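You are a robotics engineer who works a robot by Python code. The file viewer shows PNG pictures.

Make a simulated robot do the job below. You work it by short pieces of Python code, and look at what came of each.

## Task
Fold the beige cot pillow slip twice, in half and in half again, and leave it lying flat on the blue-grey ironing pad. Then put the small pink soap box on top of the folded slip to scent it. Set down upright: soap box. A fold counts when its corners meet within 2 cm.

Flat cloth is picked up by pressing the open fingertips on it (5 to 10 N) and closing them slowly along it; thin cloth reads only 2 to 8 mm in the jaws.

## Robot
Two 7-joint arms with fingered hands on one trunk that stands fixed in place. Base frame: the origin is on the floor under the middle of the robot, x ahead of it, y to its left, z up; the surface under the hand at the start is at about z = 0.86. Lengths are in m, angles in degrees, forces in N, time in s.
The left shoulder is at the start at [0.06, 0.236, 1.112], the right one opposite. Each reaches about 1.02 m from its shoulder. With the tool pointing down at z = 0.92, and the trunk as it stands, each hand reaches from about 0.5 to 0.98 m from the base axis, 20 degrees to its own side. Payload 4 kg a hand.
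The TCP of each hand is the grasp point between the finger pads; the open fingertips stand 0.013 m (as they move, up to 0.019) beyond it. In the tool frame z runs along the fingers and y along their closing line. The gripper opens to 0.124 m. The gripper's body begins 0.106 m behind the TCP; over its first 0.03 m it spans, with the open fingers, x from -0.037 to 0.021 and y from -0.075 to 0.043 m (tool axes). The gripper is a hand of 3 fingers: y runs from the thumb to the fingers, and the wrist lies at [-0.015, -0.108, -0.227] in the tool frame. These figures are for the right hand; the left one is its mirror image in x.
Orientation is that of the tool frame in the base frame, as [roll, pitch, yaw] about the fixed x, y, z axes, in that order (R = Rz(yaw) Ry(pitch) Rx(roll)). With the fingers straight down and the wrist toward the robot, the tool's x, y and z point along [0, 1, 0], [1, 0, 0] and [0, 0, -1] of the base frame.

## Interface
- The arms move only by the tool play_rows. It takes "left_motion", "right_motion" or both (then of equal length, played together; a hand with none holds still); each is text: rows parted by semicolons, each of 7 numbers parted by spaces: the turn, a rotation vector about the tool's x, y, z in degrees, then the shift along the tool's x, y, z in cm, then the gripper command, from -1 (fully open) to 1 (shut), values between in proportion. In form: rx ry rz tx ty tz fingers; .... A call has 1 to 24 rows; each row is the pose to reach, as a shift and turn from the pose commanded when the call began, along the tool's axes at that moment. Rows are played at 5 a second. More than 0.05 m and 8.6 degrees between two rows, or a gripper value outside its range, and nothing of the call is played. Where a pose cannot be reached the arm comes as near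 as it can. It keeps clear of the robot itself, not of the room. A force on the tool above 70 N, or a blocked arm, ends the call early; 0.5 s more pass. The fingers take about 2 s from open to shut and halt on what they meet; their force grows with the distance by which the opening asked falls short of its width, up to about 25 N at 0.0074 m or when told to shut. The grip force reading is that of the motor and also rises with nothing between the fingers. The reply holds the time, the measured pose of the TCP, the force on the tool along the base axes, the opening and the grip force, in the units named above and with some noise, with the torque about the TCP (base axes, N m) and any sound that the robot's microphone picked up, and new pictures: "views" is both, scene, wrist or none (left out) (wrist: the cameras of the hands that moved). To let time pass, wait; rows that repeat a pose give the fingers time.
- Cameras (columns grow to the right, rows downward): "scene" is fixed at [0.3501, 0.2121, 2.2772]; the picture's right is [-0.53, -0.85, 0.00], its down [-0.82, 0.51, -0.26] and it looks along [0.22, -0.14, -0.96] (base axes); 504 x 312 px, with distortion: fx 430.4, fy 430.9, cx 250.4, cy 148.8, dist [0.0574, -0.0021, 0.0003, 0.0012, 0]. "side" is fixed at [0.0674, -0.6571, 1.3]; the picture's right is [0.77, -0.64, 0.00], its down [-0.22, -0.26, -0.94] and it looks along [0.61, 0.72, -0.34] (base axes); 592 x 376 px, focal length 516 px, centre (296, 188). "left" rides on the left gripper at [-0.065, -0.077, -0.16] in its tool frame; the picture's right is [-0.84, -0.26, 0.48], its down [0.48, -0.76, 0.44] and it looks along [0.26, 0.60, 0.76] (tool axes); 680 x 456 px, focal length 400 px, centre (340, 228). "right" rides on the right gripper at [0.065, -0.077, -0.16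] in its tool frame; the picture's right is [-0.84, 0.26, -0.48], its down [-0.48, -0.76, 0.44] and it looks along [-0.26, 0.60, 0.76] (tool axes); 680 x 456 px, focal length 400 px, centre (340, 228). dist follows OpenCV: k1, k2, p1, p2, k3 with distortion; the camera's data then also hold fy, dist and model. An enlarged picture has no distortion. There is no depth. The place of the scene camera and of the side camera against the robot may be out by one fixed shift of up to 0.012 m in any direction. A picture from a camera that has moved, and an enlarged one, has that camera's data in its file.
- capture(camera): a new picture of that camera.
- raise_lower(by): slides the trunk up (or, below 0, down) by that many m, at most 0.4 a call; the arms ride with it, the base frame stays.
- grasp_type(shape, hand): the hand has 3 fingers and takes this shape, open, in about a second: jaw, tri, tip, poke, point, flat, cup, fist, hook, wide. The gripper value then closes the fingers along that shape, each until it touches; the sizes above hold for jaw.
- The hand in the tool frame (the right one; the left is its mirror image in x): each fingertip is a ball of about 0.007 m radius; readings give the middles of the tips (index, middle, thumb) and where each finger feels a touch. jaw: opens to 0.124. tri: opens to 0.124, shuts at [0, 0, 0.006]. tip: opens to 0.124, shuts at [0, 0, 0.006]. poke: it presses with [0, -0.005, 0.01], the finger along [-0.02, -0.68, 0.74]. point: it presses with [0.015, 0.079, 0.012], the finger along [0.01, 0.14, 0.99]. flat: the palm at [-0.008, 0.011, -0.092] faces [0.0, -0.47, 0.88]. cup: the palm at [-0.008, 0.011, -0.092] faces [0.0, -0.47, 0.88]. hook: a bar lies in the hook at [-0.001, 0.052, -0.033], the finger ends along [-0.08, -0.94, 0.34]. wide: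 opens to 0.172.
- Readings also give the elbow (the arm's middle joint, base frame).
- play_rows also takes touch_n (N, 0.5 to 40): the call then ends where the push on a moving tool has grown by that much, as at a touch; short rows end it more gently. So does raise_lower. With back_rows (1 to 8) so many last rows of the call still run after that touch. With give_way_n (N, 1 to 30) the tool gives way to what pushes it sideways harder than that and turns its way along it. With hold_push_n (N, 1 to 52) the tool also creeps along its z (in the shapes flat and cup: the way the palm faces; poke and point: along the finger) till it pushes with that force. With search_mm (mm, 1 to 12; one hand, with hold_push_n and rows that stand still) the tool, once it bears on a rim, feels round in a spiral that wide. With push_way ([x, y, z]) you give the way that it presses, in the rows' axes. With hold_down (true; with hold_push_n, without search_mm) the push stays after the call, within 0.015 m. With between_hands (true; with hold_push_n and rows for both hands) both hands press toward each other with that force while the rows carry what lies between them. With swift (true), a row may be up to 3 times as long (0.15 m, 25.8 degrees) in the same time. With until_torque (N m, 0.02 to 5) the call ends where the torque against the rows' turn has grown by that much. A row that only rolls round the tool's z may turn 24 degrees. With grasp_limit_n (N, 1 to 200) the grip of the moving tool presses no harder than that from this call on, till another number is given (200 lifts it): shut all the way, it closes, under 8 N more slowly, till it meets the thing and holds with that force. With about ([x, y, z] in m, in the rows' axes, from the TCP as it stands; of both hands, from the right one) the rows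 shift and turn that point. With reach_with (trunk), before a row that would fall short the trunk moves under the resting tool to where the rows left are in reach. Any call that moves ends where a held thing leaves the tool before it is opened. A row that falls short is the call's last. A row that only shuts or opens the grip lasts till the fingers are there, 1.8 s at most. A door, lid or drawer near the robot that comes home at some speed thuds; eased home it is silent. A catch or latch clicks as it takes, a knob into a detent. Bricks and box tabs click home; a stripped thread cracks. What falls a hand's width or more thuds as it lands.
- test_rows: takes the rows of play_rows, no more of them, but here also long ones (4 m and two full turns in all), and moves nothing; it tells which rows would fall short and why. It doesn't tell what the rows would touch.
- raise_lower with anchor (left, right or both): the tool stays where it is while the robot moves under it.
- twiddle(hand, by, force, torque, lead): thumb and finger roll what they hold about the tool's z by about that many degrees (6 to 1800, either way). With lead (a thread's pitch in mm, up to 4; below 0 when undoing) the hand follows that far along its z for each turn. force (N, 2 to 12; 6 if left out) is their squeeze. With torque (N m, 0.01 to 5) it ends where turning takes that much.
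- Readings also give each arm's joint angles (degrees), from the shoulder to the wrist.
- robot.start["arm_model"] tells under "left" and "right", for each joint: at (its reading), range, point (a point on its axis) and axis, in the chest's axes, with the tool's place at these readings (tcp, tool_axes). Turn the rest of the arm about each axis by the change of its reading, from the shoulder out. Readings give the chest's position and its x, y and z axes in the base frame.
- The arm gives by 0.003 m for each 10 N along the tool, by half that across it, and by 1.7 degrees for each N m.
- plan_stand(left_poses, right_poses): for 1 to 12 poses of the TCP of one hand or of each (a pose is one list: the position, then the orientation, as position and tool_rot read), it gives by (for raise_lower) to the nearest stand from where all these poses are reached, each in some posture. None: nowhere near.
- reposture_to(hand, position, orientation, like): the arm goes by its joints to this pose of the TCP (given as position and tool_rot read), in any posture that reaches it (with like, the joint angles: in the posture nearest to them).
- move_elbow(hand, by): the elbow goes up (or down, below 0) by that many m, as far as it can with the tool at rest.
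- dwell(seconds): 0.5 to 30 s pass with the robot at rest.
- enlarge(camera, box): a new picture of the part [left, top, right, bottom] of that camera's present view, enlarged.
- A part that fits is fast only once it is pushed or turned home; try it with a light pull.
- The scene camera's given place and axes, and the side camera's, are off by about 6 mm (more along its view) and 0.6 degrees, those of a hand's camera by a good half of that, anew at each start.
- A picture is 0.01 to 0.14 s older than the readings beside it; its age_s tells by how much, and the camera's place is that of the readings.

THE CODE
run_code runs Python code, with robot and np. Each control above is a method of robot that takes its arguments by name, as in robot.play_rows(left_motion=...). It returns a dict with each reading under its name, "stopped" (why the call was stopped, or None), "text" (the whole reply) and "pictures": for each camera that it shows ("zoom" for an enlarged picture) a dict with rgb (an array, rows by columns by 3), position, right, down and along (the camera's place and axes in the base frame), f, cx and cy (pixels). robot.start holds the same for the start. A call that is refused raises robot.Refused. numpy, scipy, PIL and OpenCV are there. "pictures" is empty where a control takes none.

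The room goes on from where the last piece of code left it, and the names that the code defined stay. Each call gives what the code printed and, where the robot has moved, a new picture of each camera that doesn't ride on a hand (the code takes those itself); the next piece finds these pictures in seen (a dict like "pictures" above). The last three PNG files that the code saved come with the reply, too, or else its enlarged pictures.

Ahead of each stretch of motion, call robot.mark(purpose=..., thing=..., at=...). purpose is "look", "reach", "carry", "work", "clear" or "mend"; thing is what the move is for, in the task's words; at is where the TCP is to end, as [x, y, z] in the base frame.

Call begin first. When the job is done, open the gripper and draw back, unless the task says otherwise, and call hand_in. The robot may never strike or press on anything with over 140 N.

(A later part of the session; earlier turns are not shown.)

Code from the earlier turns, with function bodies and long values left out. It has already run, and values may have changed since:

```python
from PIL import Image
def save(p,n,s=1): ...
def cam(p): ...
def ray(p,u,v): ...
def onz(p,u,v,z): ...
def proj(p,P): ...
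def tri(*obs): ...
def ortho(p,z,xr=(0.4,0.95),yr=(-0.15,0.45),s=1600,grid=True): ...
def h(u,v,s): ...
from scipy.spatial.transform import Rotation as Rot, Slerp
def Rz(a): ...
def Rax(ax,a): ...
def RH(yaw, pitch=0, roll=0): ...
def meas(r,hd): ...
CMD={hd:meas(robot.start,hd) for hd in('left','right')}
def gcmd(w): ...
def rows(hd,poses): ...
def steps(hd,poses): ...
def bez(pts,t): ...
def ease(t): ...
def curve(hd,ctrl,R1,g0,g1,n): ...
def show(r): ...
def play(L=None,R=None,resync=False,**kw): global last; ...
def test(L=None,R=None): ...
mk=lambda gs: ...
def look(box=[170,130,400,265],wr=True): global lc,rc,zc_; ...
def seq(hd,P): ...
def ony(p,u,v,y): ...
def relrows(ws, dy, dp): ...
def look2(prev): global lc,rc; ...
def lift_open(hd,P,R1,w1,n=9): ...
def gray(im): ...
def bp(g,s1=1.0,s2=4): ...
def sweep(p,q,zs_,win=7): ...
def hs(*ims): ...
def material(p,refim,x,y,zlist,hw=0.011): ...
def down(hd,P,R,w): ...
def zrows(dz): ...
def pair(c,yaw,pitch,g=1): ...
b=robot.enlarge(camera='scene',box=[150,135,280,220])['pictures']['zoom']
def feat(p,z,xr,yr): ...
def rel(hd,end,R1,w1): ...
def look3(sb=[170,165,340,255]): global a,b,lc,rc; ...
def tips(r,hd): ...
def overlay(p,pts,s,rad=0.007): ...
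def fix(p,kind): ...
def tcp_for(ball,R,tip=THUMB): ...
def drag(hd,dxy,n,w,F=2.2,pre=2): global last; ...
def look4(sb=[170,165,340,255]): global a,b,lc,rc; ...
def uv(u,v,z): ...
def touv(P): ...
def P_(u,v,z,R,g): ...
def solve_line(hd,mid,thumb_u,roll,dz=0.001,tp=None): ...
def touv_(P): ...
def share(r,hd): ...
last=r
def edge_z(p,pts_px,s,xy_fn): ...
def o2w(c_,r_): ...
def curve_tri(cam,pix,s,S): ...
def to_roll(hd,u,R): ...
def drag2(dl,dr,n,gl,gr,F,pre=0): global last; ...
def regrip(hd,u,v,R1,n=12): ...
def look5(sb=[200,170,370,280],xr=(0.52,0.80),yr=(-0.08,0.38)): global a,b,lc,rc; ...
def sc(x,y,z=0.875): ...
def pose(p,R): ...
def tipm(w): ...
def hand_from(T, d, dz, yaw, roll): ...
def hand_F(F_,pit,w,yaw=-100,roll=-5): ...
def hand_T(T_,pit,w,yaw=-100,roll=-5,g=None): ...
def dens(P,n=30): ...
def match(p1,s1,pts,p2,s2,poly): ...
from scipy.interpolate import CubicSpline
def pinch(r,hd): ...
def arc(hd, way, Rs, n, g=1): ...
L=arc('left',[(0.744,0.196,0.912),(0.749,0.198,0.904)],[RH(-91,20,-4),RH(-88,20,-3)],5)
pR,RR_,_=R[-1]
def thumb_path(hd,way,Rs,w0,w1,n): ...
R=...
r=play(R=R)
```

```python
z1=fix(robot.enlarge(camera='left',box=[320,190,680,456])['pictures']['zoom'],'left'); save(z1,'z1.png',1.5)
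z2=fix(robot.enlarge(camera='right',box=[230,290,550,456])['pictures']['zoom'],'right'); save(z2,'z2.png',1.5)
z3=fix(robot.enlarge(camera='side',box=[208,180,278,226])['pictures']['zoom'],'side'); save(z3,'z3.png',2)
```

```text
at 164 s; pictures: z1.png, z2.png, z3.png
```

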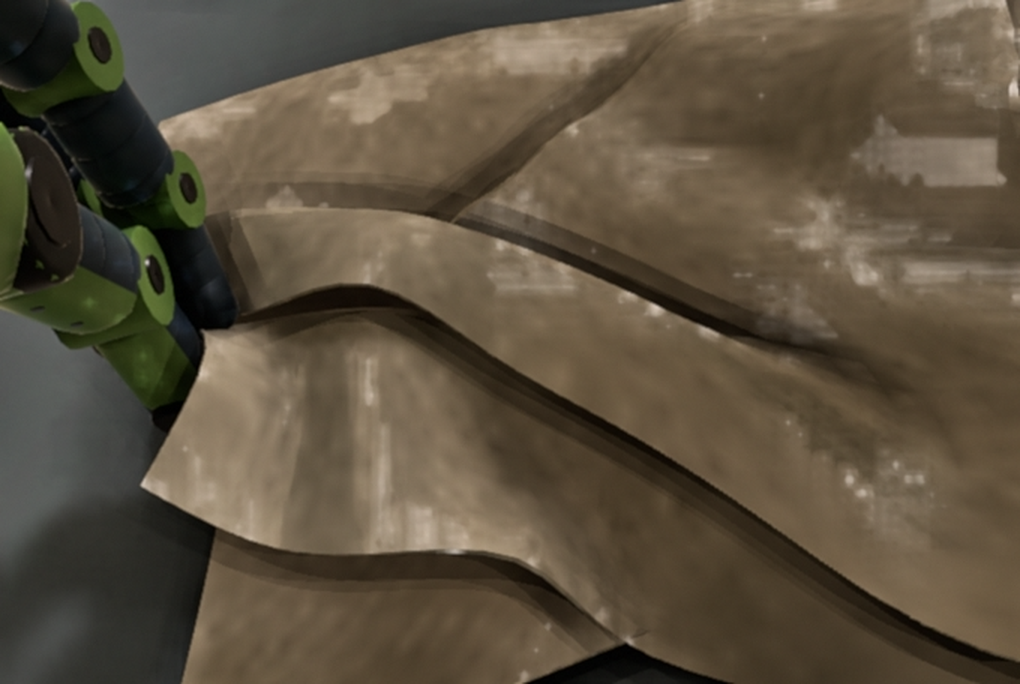

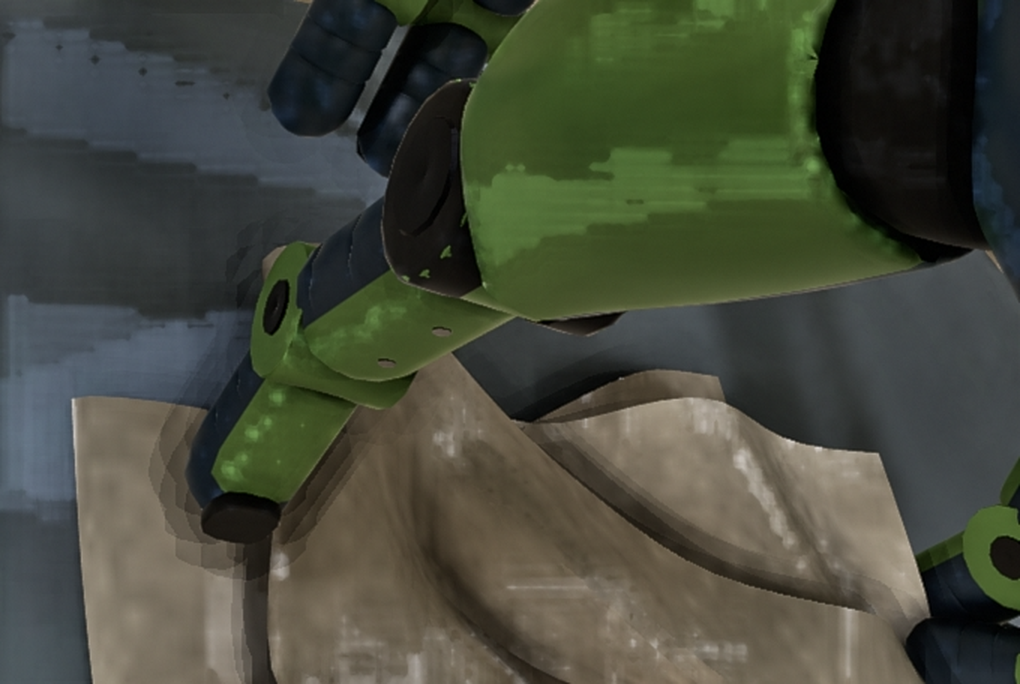

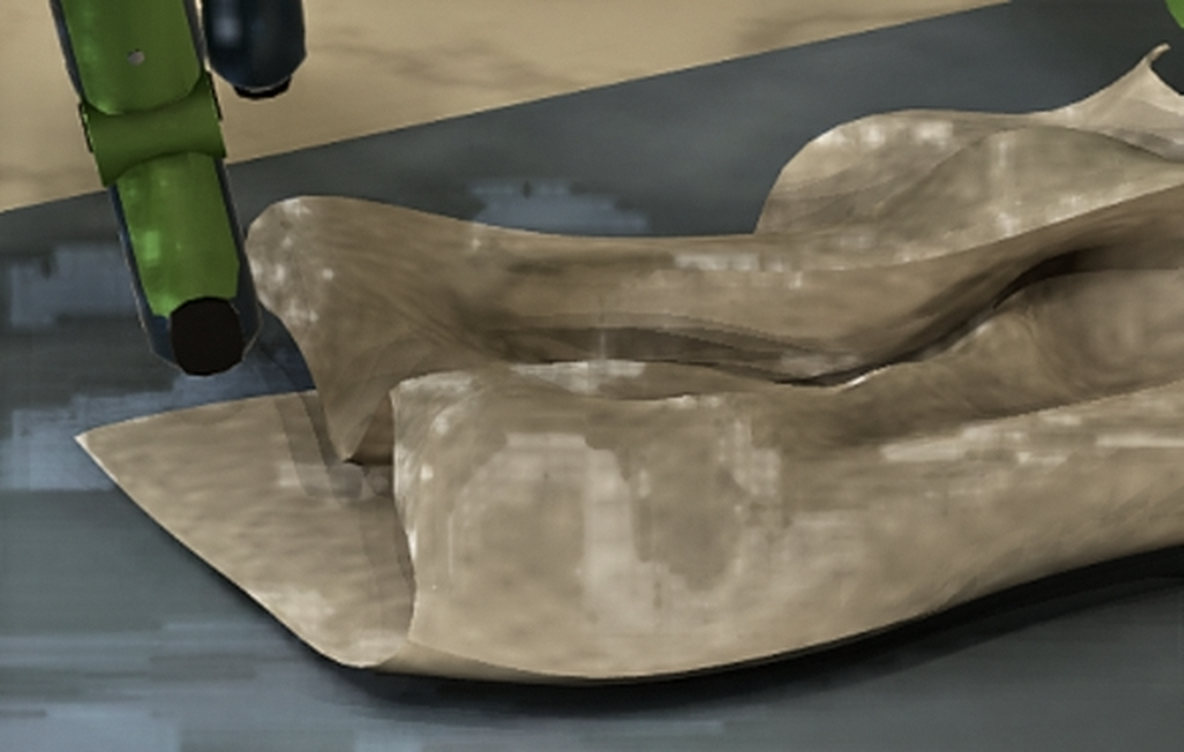

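```python
print('TL',onz(z2,*h(718,376,1.5),0.873), onz(z2,*h(718,376,1.5),0.876))
print('TR',tri((z2,*h(878,453,1.5)),(z1,*h(141,486,1.5))))
print('CL',tri((z2,*h(72,398,1.5)),(z3,*h(76,438,2))))
print('CR',tri((z2,*h(270,252,1.5)),(z3,*h(255,225,2))))
for uv_ in [(215,530),(200,610),(182,683),(520,683),(625,645)]: print(uv_,onz(z1,*h(*uv_,1.5),0.874).round(4))
print('B edge'); match(z1,1.5,[(240,322),(330,288),(400,295),(500,355),(650,445),(800,545),(900,612),(1010,660)],z2,1.5,[(900,640),(870,610),(780,590),(700,560),(620,510),(530,430),(490,400),(455,355),(420,300)])
```

```text
TL [0.77166028 0.25634097 0.873     ] [0.76642621 0.25560167 0.876     ]
TR (array([0.75629312, 0.22723487, 0.90571471]), [0.0, 0.0])
CL (array([0.60310362, 0.27315138, 0.87332491]), [0.0002, 0.0002])
CR (array([0.63869798, 0.2867318 , 0.88938993]), [0.0031, 0.0031])
(215, 530) [0.7582 0.2177 0.874 ]
(200, 610) [0.7628 0.2312 0.874 ]
(182, 683) [0.7674 0.2422 0.874 ]
(520, 683) [0.7142 0.2569 0.874 ]
(625, 645) [0.6987 0.2561 0.874 ]
B edge
(240, 322) [0.7368 0.1984 0.9007] 0.0002
(330, 288) [0.7176 0.2059 0.9078] 0.0001
(400, 295) [0.7074 0.211  0.9056] 0.0
(500, 355) [0.6973 0.2218 0.8968] 0.0
(650, 445) [0.6838 0.24   0.8913] 0.0001
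(800, 545) [0.6733 0.2569 0.8877] 0.0
(900, 612) [0.6679 0.2673 0.8883] 0.0001
(1010, 660) [0.6619 0.2752 0.8911] 0.0005
at 164 s; pictures: none, as the robot has not moved
```

```python
CMD['right']=meas(last,'right')
R=thumb_path('right',[(0.622,0.257,0.912),(0.645,0.260,0.909),(0.653,0.261,0.890)],[RH(52,18,-5),RH(48,18,-4),RH(45,18,-3)],0.04,0.03,7)
test(R=R)
robot.mark(purpose='work',thing='beige cot pillow slip',at=[float(x) for x in R[-1][0]+[-0.036,-0.008,-0.006]])
r=play(R=R); print(tips(r,'right').round(4))
if not r['stopped']: r=drag('right',[-0.036,-0.008],8,0.03,F=1.2,pre=3)
look5([200,160,320,240])
Image.fromarray(ortho(b,0.873,(0.52,0.82),(0.02,0.36),2400)).save('o1.png')
```

```text
R steps [0.013 2.2  ]
every row is in reach
right fingertips at the last pose, as now bent (base frame): [[0.68, 0.301, 0.906], [0.691, 0.289, 0.908], [0.65, 0.258, 0.887]]
t 166.0 stopped None
left position=[0.7505, 0.1994, 0.908] tool_rot=[159.6, 3.2, 1.6] contact_force=[-0.2, 0.3, 0.3] torque=[0.0, 0.0, 0.01] width=0.0 grasp_force=9.6 elbow=[0.4356, 0.3056, 1.2349] joint angles=[1.4, 64.0, -23.5, 53.7, -122.6, -83.6, 62.0] fingertips=[[-0.0082, 0.0034, 0.0051], [0.0084, 0.0072, 0.0052], [0.0003, -0.0068, 0.0066]]
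right position=[0.6659, 0.2756, 0.9024] tool_rot=[162.0, 2.9, 135.1] contact_force=[-1.0, -0.1, -0.4] torque=[-0.03, -0.01, -0.02] width=0.0286 grasp_force=0.0 elbow=[0.4212, -0.1543, 1.269] joint angles=[-16.7, 68.0, 29.3, 85.3, -130.3, 25.3, 88.6] fingertips=[[0.0078, 0.0215, 0.0047], [-0.0093, 0.0214, 0.0046], [0.0, -0.0223, 0.0077]]
{"right joints allow a turn about the tool's z of": [100.0, -100.0]}
[[0.6758 0.2967 0.9042]
 [0.6878 0.2845 0.9051]
 [0.6531 0.2618 0.8882]]
t 168.8 stopped None
left position=[0.7505, 0.1994, 0.908] tool_rot=[159.7, 3.2, 1.6] contact_force=[-0.8, 0.2, -0.5] torque=[-0.01, 0.01, 0.02] width=0.0 grasp_force=10.2 elbow=[0.4356, 0.3056, 1.2349] joint angles=[1.4, 64.0, -23.5, 53.7, -122.6, -83.6, 62.0] fingertips=[[-0.0082, 0.0034, 0.0051], [0.0084, 0.0072, 0.0052], [0.0003, -0.0068, 0.0066]]
right position=[0.6312, 0.2674, 0.8986] tool_rot=[161.8, 3.0, 135.2] contact_force=[-0.4, -0.5, 0.1] torque=[0.02, 0.03, 0.02] width=0.0299 grasp_force=0.1 elbow=[0.4236, -0.1726, 1.2662] joint angles=[-14.0, 67.1, 32.9, 92.9, -136.4, 31.0, 93.5] fingertips=[[0.0078, 0.0215, 0.0047], [-0.0093, 0.0214, 0.0046], [0.0008, -0.0239, 0.0085]]
{"right joints allow a turn about the tool's z of": [120.0, -130.0]}
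[[0.641  0.2885 0.9004]
 [0.653  0.2764 0.9014]
 [0.6171 0.2532 0.883 ]]
at 169 s; pictures: scene, side, a.png, w.png, o1.png
```

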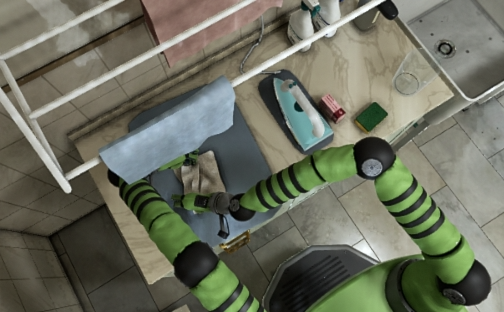

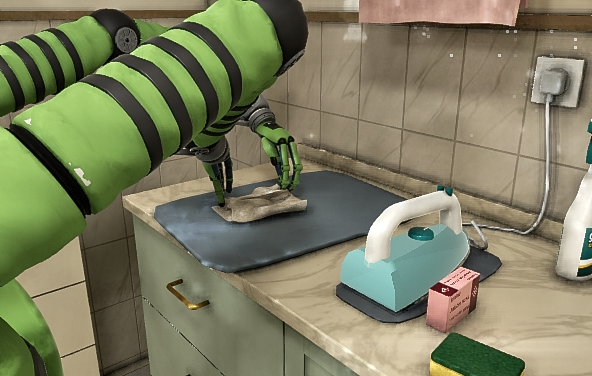

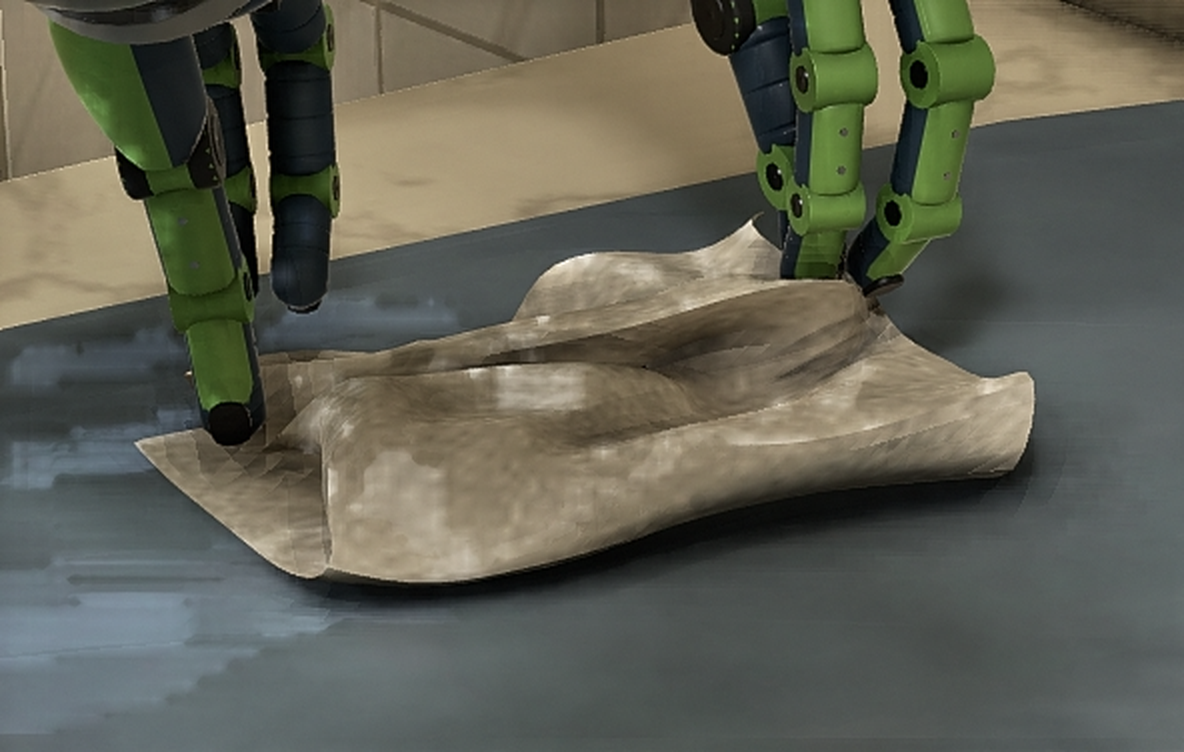

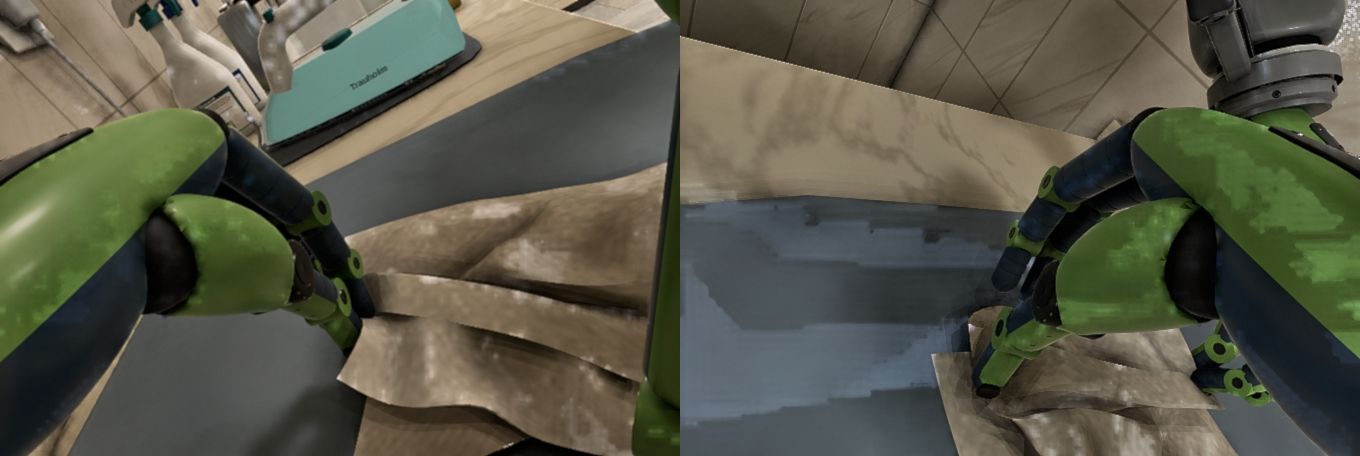

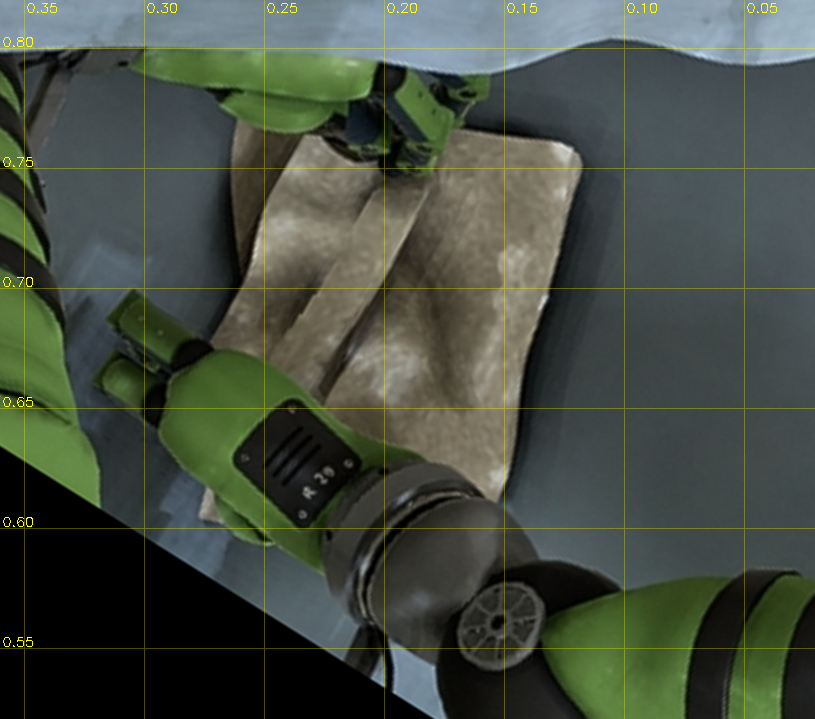

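```python
RLe=RH(-84,20,-1)
L=arc('left',[(0.755,0.208,0.897),(0.758,0.214,0.889)],[RH(-86,20,-2),RLe],4)
pL=L[-1][0]
for w_,dx,dz in[(0.007,0.001,0),(0.014,0.005,0.001),(0.020,0.010,0.004),(0.024,0.014,0.012),(0.026,0.014,0.026),(0.028,0.010,0.042),(0.03,0.005,0.052)]:
    L.append((pL+np.array([dx,w_/2*0.8,dz]),RH(-84+dz*120,20,-1),gcmd(w_)))
test(L)
```

```text
L steps [0.017 1.92 ]
every row is in reach
left fingertips at the last pose, as now bent (base frame): [[0.758, 0.22, 0.941], [0.774, 0.22, 0.943], [0.764, 0.231, 0.936]]
at 169 s; pictures: scene, side
```

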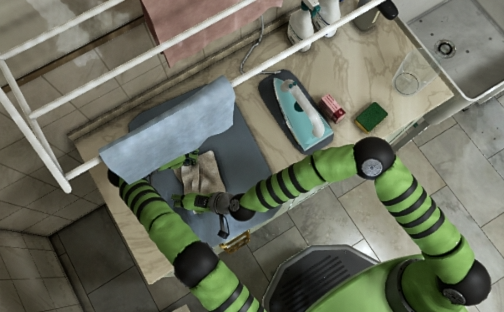

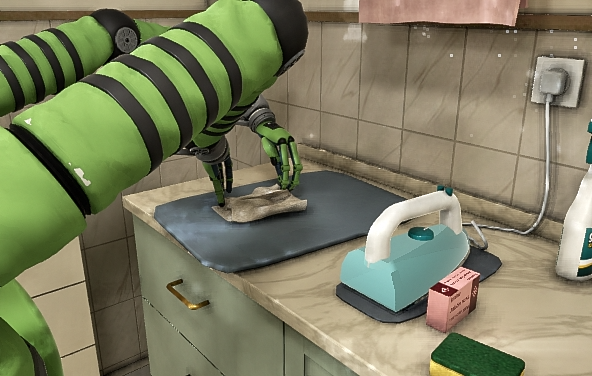

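```python
robot.mark(purpose='work',thing='beige cot pillow slip',at=[float(x) for x in L[6][0]])
r=play(L[:7]); print(tips(r,'left').round(4))
look5([200,160,320,240])
z1=fix(robot.enlarge(camera='left',box=[290,226,630,456])['pictures']['zoom'],'left'); save(z1,'o1.png',1.5)
```

```text
t 171.2 stopped None
left position=[0.7679, 0.2223, 0.8964] tool_rot=[159.8, 1.1, 6.0] contact_force=[0.3, -0.2, 0.0] torque=[-0.01, 0.0, 0.0] width=0.0192 grasp_force=0.0 elbow=[0.4328, 0.3197, 1.2234] joint angles=[3.6, 65.0, -23.8, 52.0, -120.5, -80.9, 61.4] fingertips=[[-0.0083, 0.0172, 0.0044], [0.0094, 0.017, 0.0051], [0.0003, -0.0174, 0.0083]]
right position=[0.6312, 0.2674, 0.8985] tool_rot=[161.8, 3.0, 135.2] contact_force=[1.1, -0.1, 0.7] torque=[-0.02, -0.01, -0.04] width=0.0299 grasp_force=0.0 elbow=[0.4236, -0.1726, 1.2662] joint angles=[-14.0, 67.1, 32.9, 92.9, -136.3, 31.0, 93.5] fingertips=[[0.0078, 0.0215, 0.0047], [-0.0093, 0.0214, 0.0046], [0.0008, -0.0239, 0.0085]]
{"left joints allow a turn about the tool's z of": [20.0, -120.0]}
[[0.7615 0.2039 0.8984]
 [0.7791 0.2057 0.8973]
 [0.7665 0.2357 0.8826]]
at 171 s; pictures: scene, side, a.png, w.png, o1.png
```

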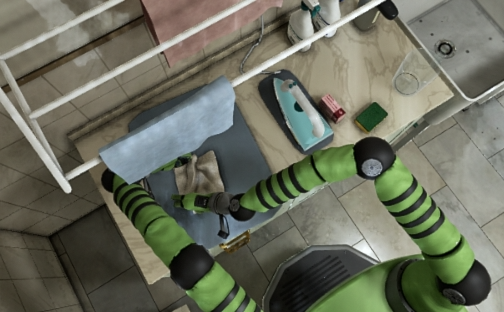

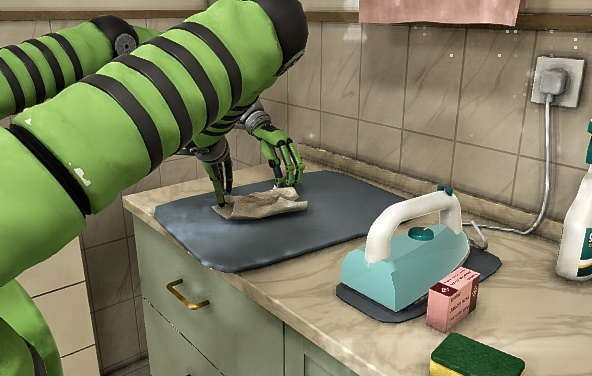

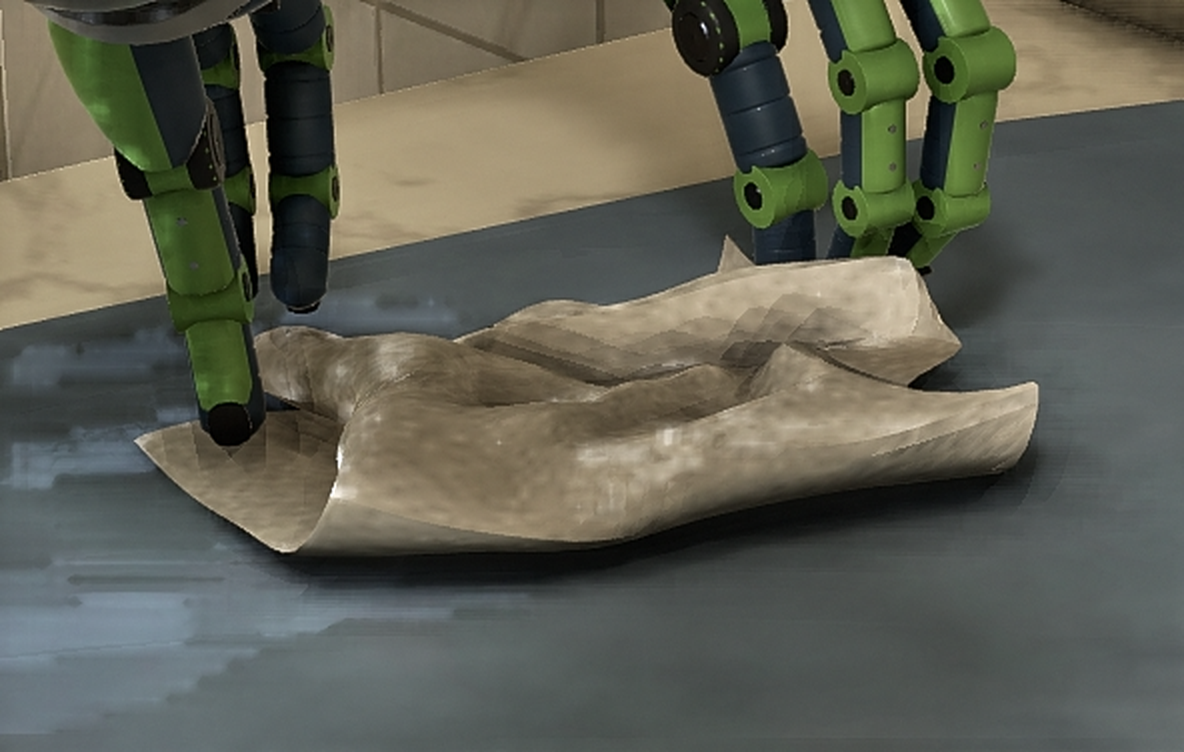

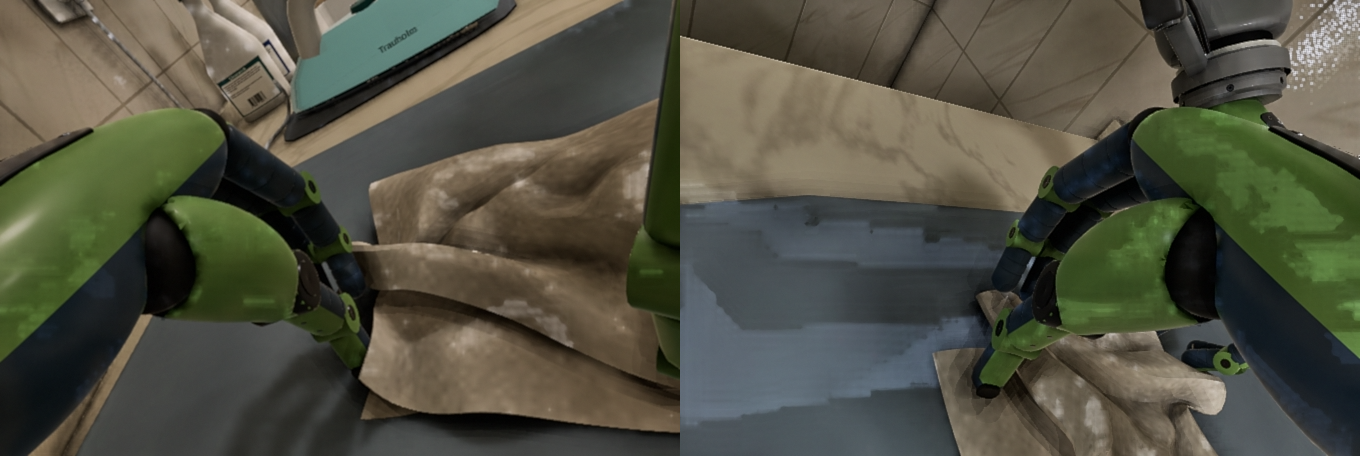

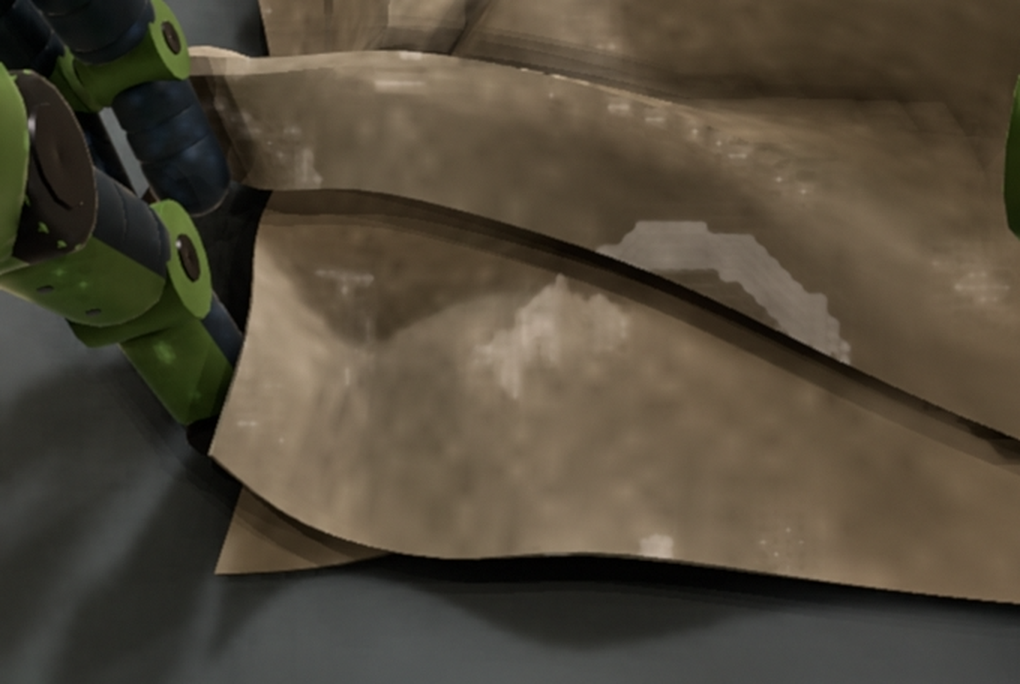

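```python
p0=CMD['left'][0]; CMD['right']=meas(last,'right'); q0=CMD['right'][0]
pl=np.array([0.760,0.255,0.965])
L=curve('left',[p0+[0.012,0.002,0.025],pl+[0.015,-0.01,-0.01],pl],RH(-76,20,-1),gcmd(0.02),gcmd(0.03),8)
pr=np.array([0.575,0.255,0.955])
R=curve('right',[q0+[0,0,0.03],pr],RH(35,18,-3),gcmd(0.03),gcmd(0.03),8)
test(L,R)
robot.mark(purpose='clear',thing='beige cot pillow slip',at=[float(x) for x in pl])
r=play(L,R)
look5([200,160,320,240])
Image.fromarray(ortho(b,0.873,(0.52,0.82),(0.02,0.36),2400)).save('o1.png')
```

```text
L steps [0.013 1.16 ]
R steps [0.014 1.576]
every row is in reach
left fingertips at the last pose, as now bent (base frame): [[0.758, 0.235, 0.964], [0.775, 0.239, 0.963], [0.758, 0.267, 0.949]]
right fingertips at the last pose, as now bent (base frame): [[0.588, 0.275, 0.956], [0.598, 0.261, 0.957], [0.559, 0.244, 0.94]]
t 173.3 stopped None
left position=[0.7622, 0.2542, 0.9605] tool_rot=[159.4, 1.4, 13.4] contact_force=[-1.0, 0.2, 0.6] torque=[-0.02, 0.03, -0.03] width=0.0298 grasp_force=0.0 elbow=[0.4079, 0.3305, 1.2825] joint angles=[2.3, 55.7, -25.7, 60.2, -118.8, -78.4, 64.3] fingertips=[[-0.0084, 0.021, 0.0053], [0.0094, 0.0216, 0.0049], [0.0, -0.0231, 0.0081]]
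right position=[0.5751, 0.2545, 0.9522] tool_rot=[162.3, 2.8, 124.8] contact_force=[-0.3, -0.7, 0.0] torque=[0.04, 0.04, 0.01] width=0.0299 grasp_force=0.1 elbow=[0.395, -0.1722, 1.3202] joint angles=[-17.9, 59.4, 35.8, 103.3, -127.7, 45.9, 100.1] fingertips=[[0.0078, 0.0215, 0.0047], [-0.0093, 0.0214, 0.0046], [0.0008, -0.0239, 0.0085]]
{"left joints allow a turn about the tool's z of": [40.0, -110.0], "right joints allow a turn about the tool's z of": [130.0, -180.0]}
at 174 s; pictures: scene, side, a.png, w.png, o1.png
```

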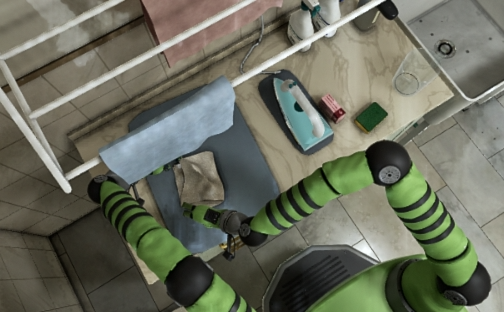

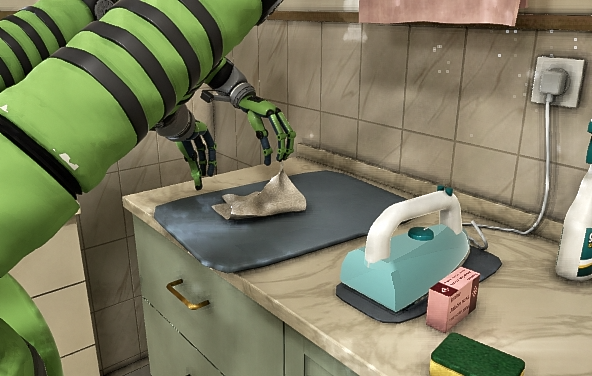

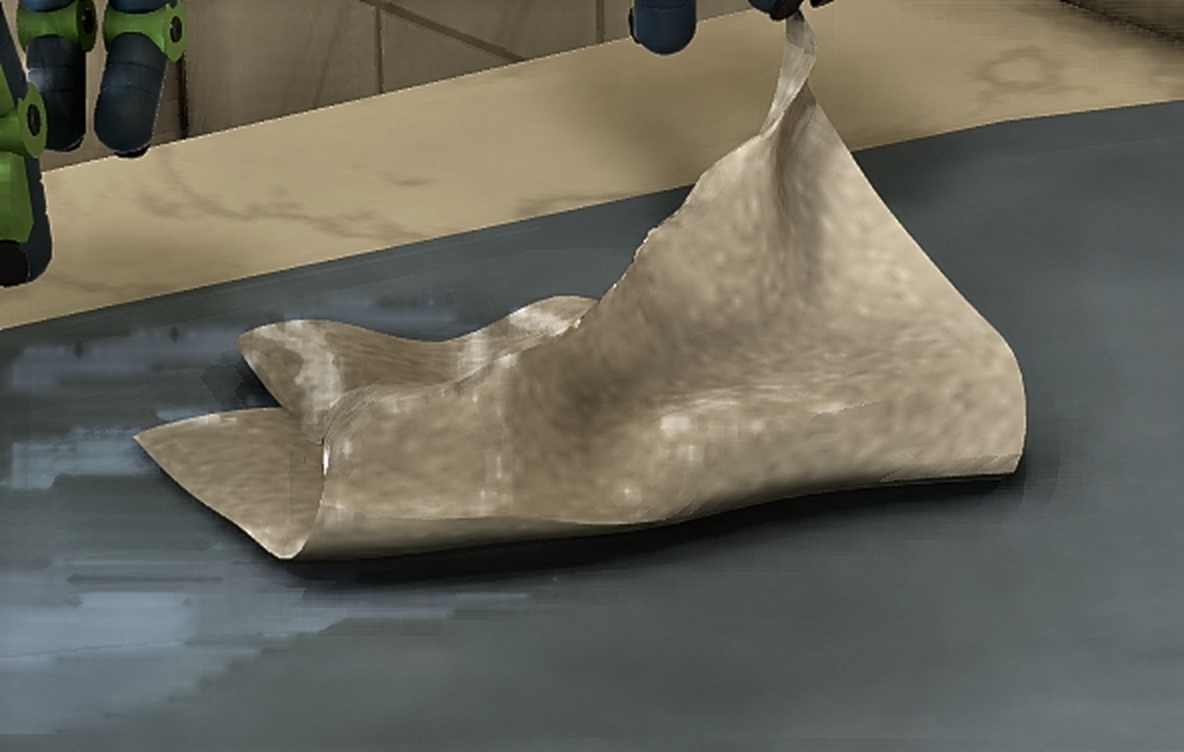

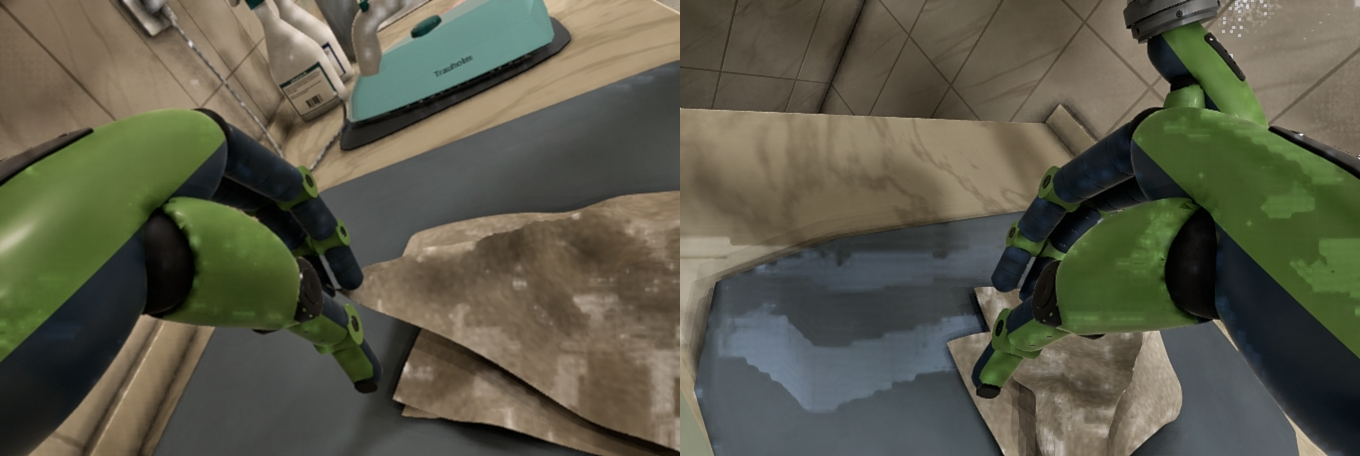

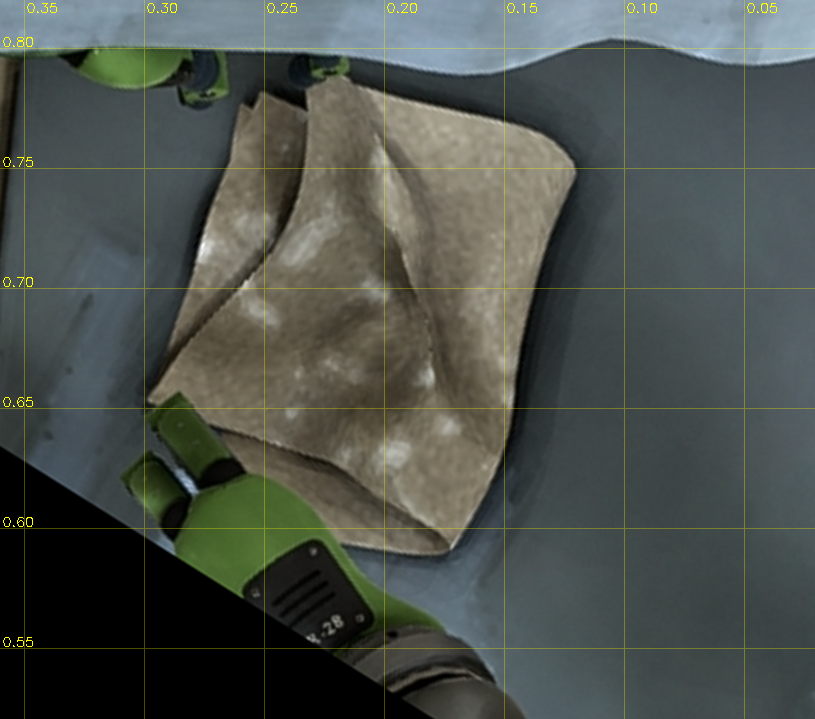

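```python
z1=fix(robot.enlarge(camera='left',box=[300,230,420,320])['pictures']['zoom'],'left'); save(z1,'z1.png',1.5)
z3=fix(robot.enlarge(camera='side',box=[255,140,315,185])['pictures']['zoom'],'side'); save(z3,'z3.png',2)
z2=fix(robot.enlarge(camera='left',box=[370,306,595,456])['pictures']['zoom'],'left'); save(z2,'z2.png',1.5)
print(tips(last,'left').round(4))
```

```text
[[0.7591 0.2313 0.9631]
 [0.7765 0.235  0.9633]
 [0.7575 0.2724 0.9448]]
at 174 s; pictures: z1.png, z3.png, z2.png
```

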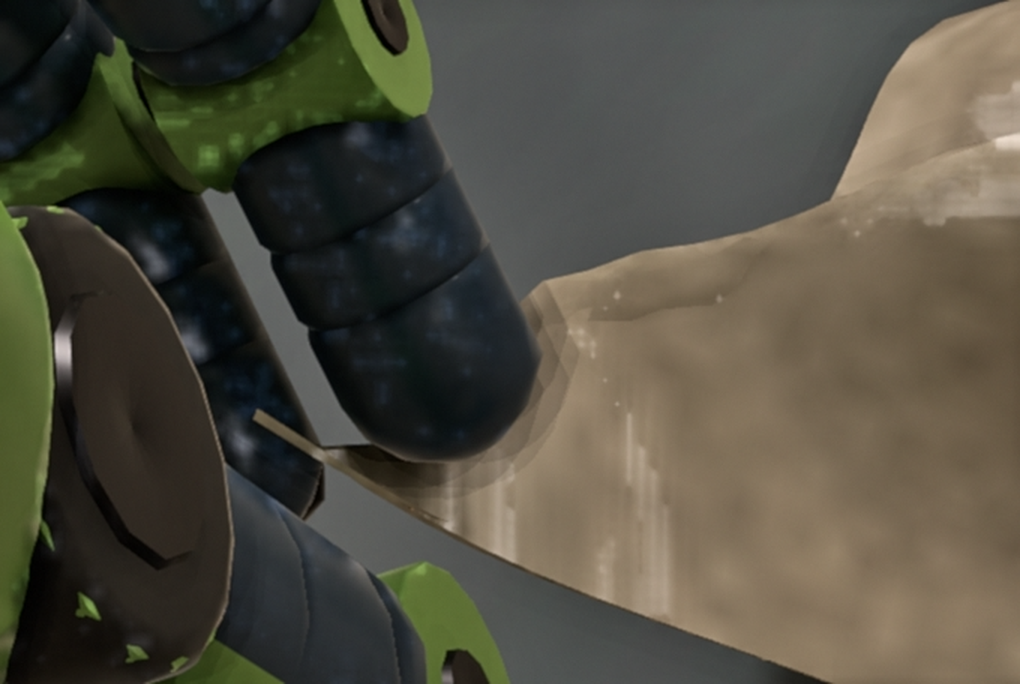

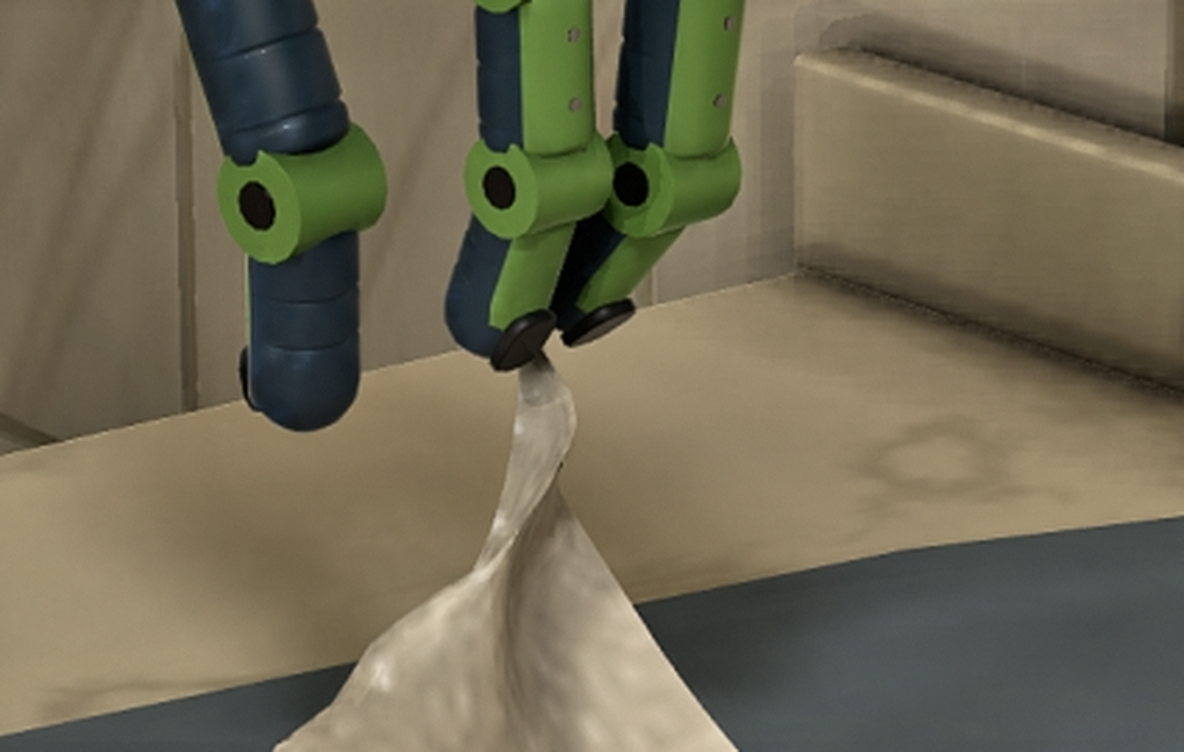

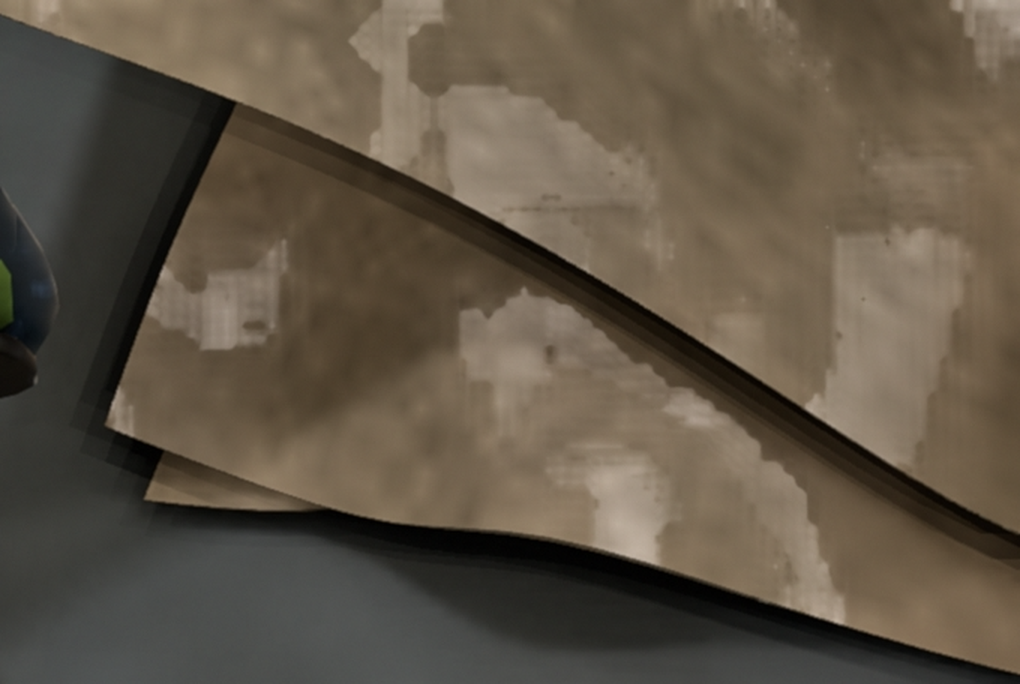

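```python
z3=fix(robot.enlarge(camera='side',box=[210,190,270,228])['pictures']['zoom'],'side'); save(z3,'z3.png',2)
z4=fix(robot.enlarge(camera='scene',box=[178,172,234,212])['pictures']['zoom'],'scene'); Image.fromarray(ortho(z4,0.873,(0.56,0.70),(0.12,0.32),5000)).save('z4.png')
z2=fix(robot.enlarge(camera='right',box=[250,270,530,456])['pictures']['zoom'],'right'); save(z2,'z2.png',1.5)
```

```text
at 174 s; pictures: z3.png, z4.png, z2.png
```

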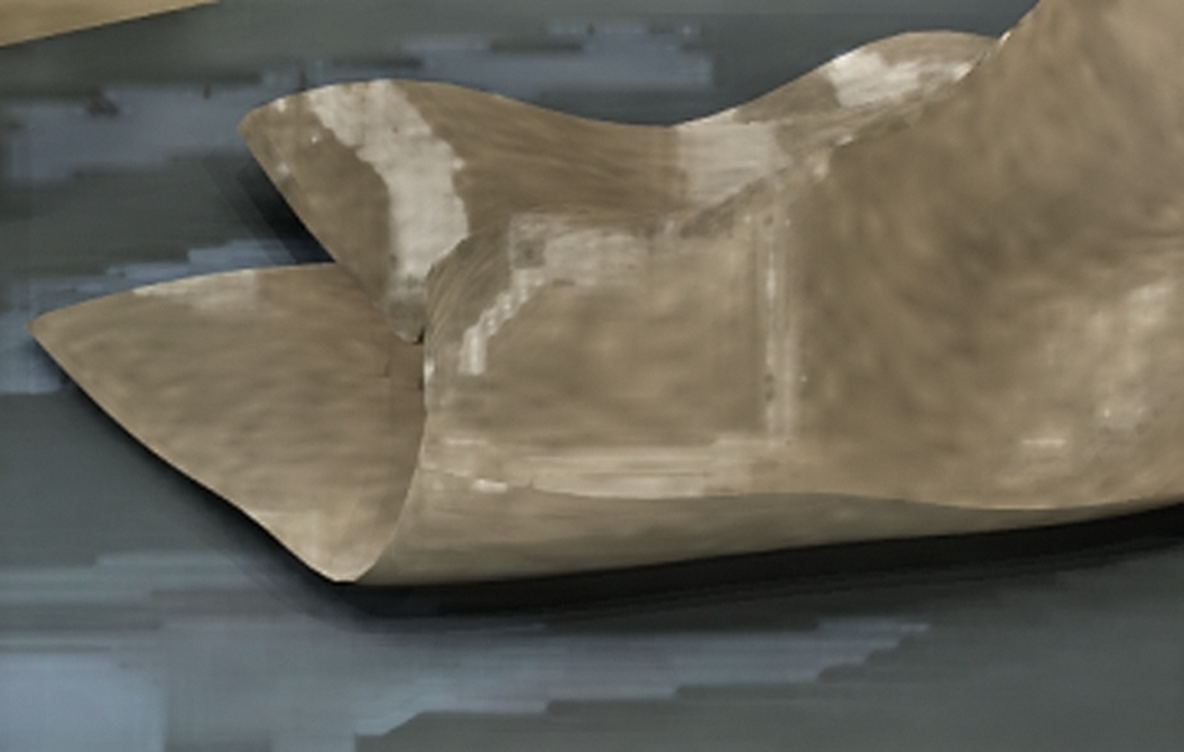

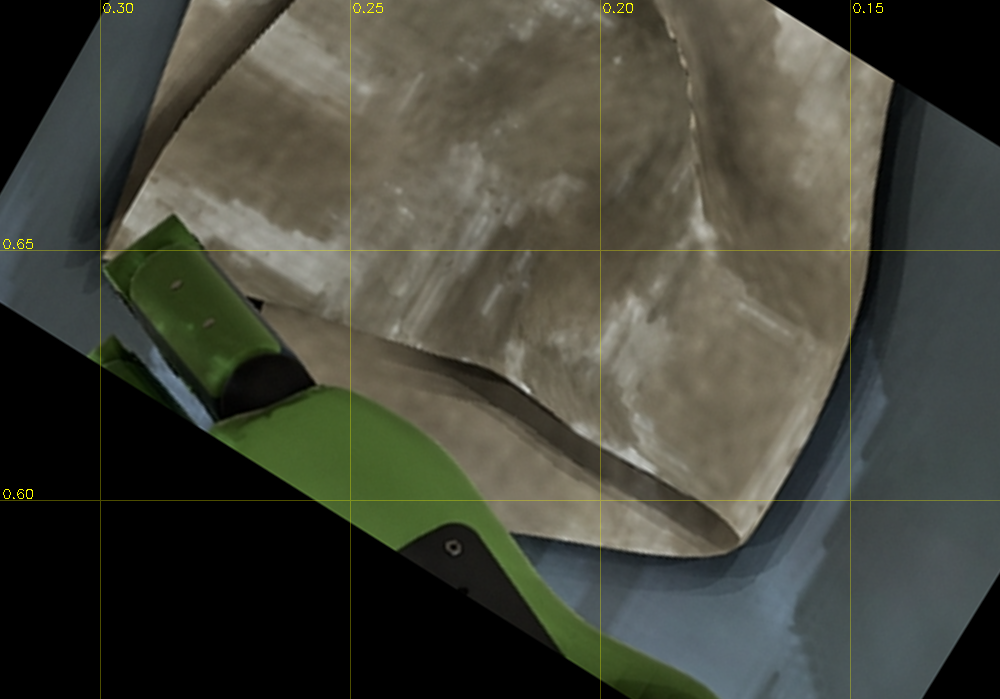

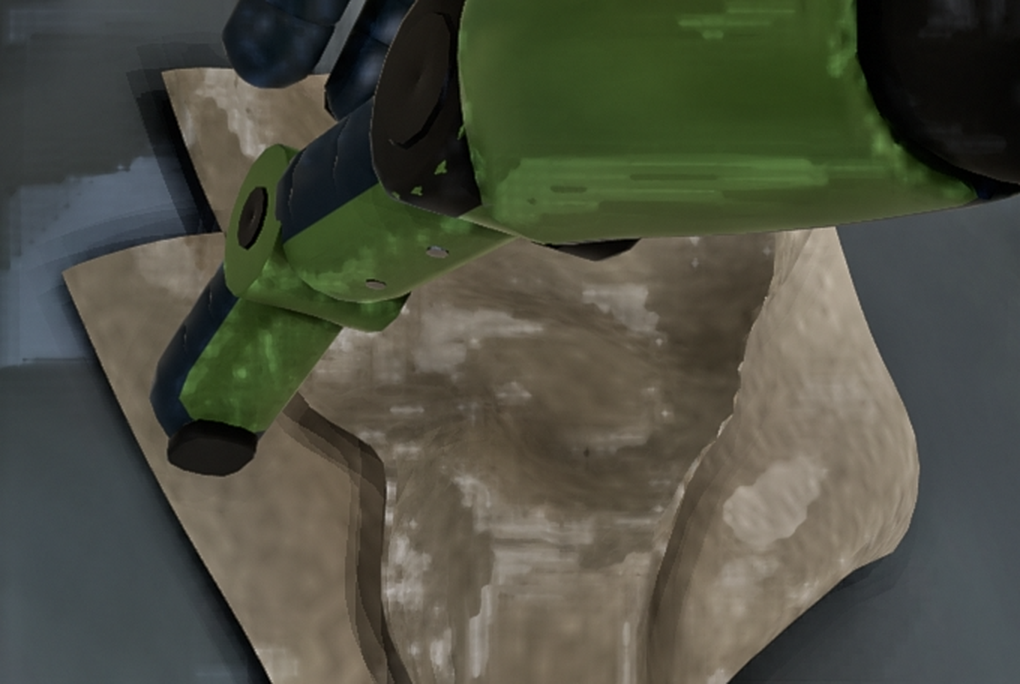

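```python
def omatch(ps,pts,p2,s2,poly,z=0.873):
    Q=dens(poly); out=[]
    for x,y in pts:
        u=proj(ps,[x,y,z]); best=min((tri((ps,u[0],u[1]),(p2,*h(q[0],q[1],s2))) for q in Q),key=lambda t:t[1][0])
        print((x,y),best[0].round(4),best[1][0]); out.append(best[0])
    return np.array(out)
px=lambda c,r_:(round(0.70-r_/5000,4),round(0.32-c/5000,4))
E=omatch(z4,[px(*p) for p in[(742,540),(715,510),(650,470),(580,430),(530,392),(500,370),(400,340),(265,300),(105,258)]],z3,2,[(340,581),(375,565),(405,520),(425,450),(427,380),(428,280),(425,340),(405,340),(335,265),(238,128)])
print(np.cumsum(np.linalg.norm(np.diff(E,axis=0),axis=1)).round(3))
print('CR',tri((z3,*h(238,128,2)),(z2,*h(162,72,1.5))),'CL',tri((z3,*h(27,326,2)),(z2,*h(62,272,1.5))))
print('V',onz(z3,*h(340,581,2),0.873))
E2=omatch(z4,[px(*p) for p in[(790,470),(830,390),(860,300),(875,180)]],z3,2,[(427,465),(520,488),(640,498),(820,492),(1020,508),(1184,500)])
```

```text
(0.592, 0.1716) [0.5891 0.1721 0.8906] 0.0
(0.598, 0.177) [0.5944 0.1775 0.8945] 0.0
(0.606, 0.19) [0.6027 0.1903 0.8917] 0.0
(0.614, 0.204) [0.6115 0.2041 0.8865] 0.0
(0.6216, 0.214) [0.6184 0.214  0.8903] 0.0
(0.626, 0.22) [0.6225 0.22   0.8909] 0.0001
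(0.632, 0.24) [0.6339 0.2403 0.8623] 0.0
(0.64, 0.267) [0.6467 0.2684 0.838 ] 0.0
(0.6484, 0.299) [0.6471 0.2985 0.8798] 0.0001
[0.009 0.024 0.041 0.054 0.061 0.098 0.137 0.189]
CR (array([0.64440446, 0.29490827, 0.88080755]), [0.0009, 0.0009]) CL (array([0.60225214, 0.27267086, 0.87398888]), [0.0008, 0.0008])
V [0.59201259 0.1920181  0.873     ]
(0.606, 0.162) [0.6031 0.1626 0.8895] 0.0
(0.622, 0.154) [0.6193 0.1546 0.8875] 0.0
(0.64, 0.148) [0.6378 0.1485 0.8837] 0.0
(0.664, 0.145) [0.6629 0.1452 0.8779] 0.0001
at 174 s; pictures: none, as the robot has not moved
```

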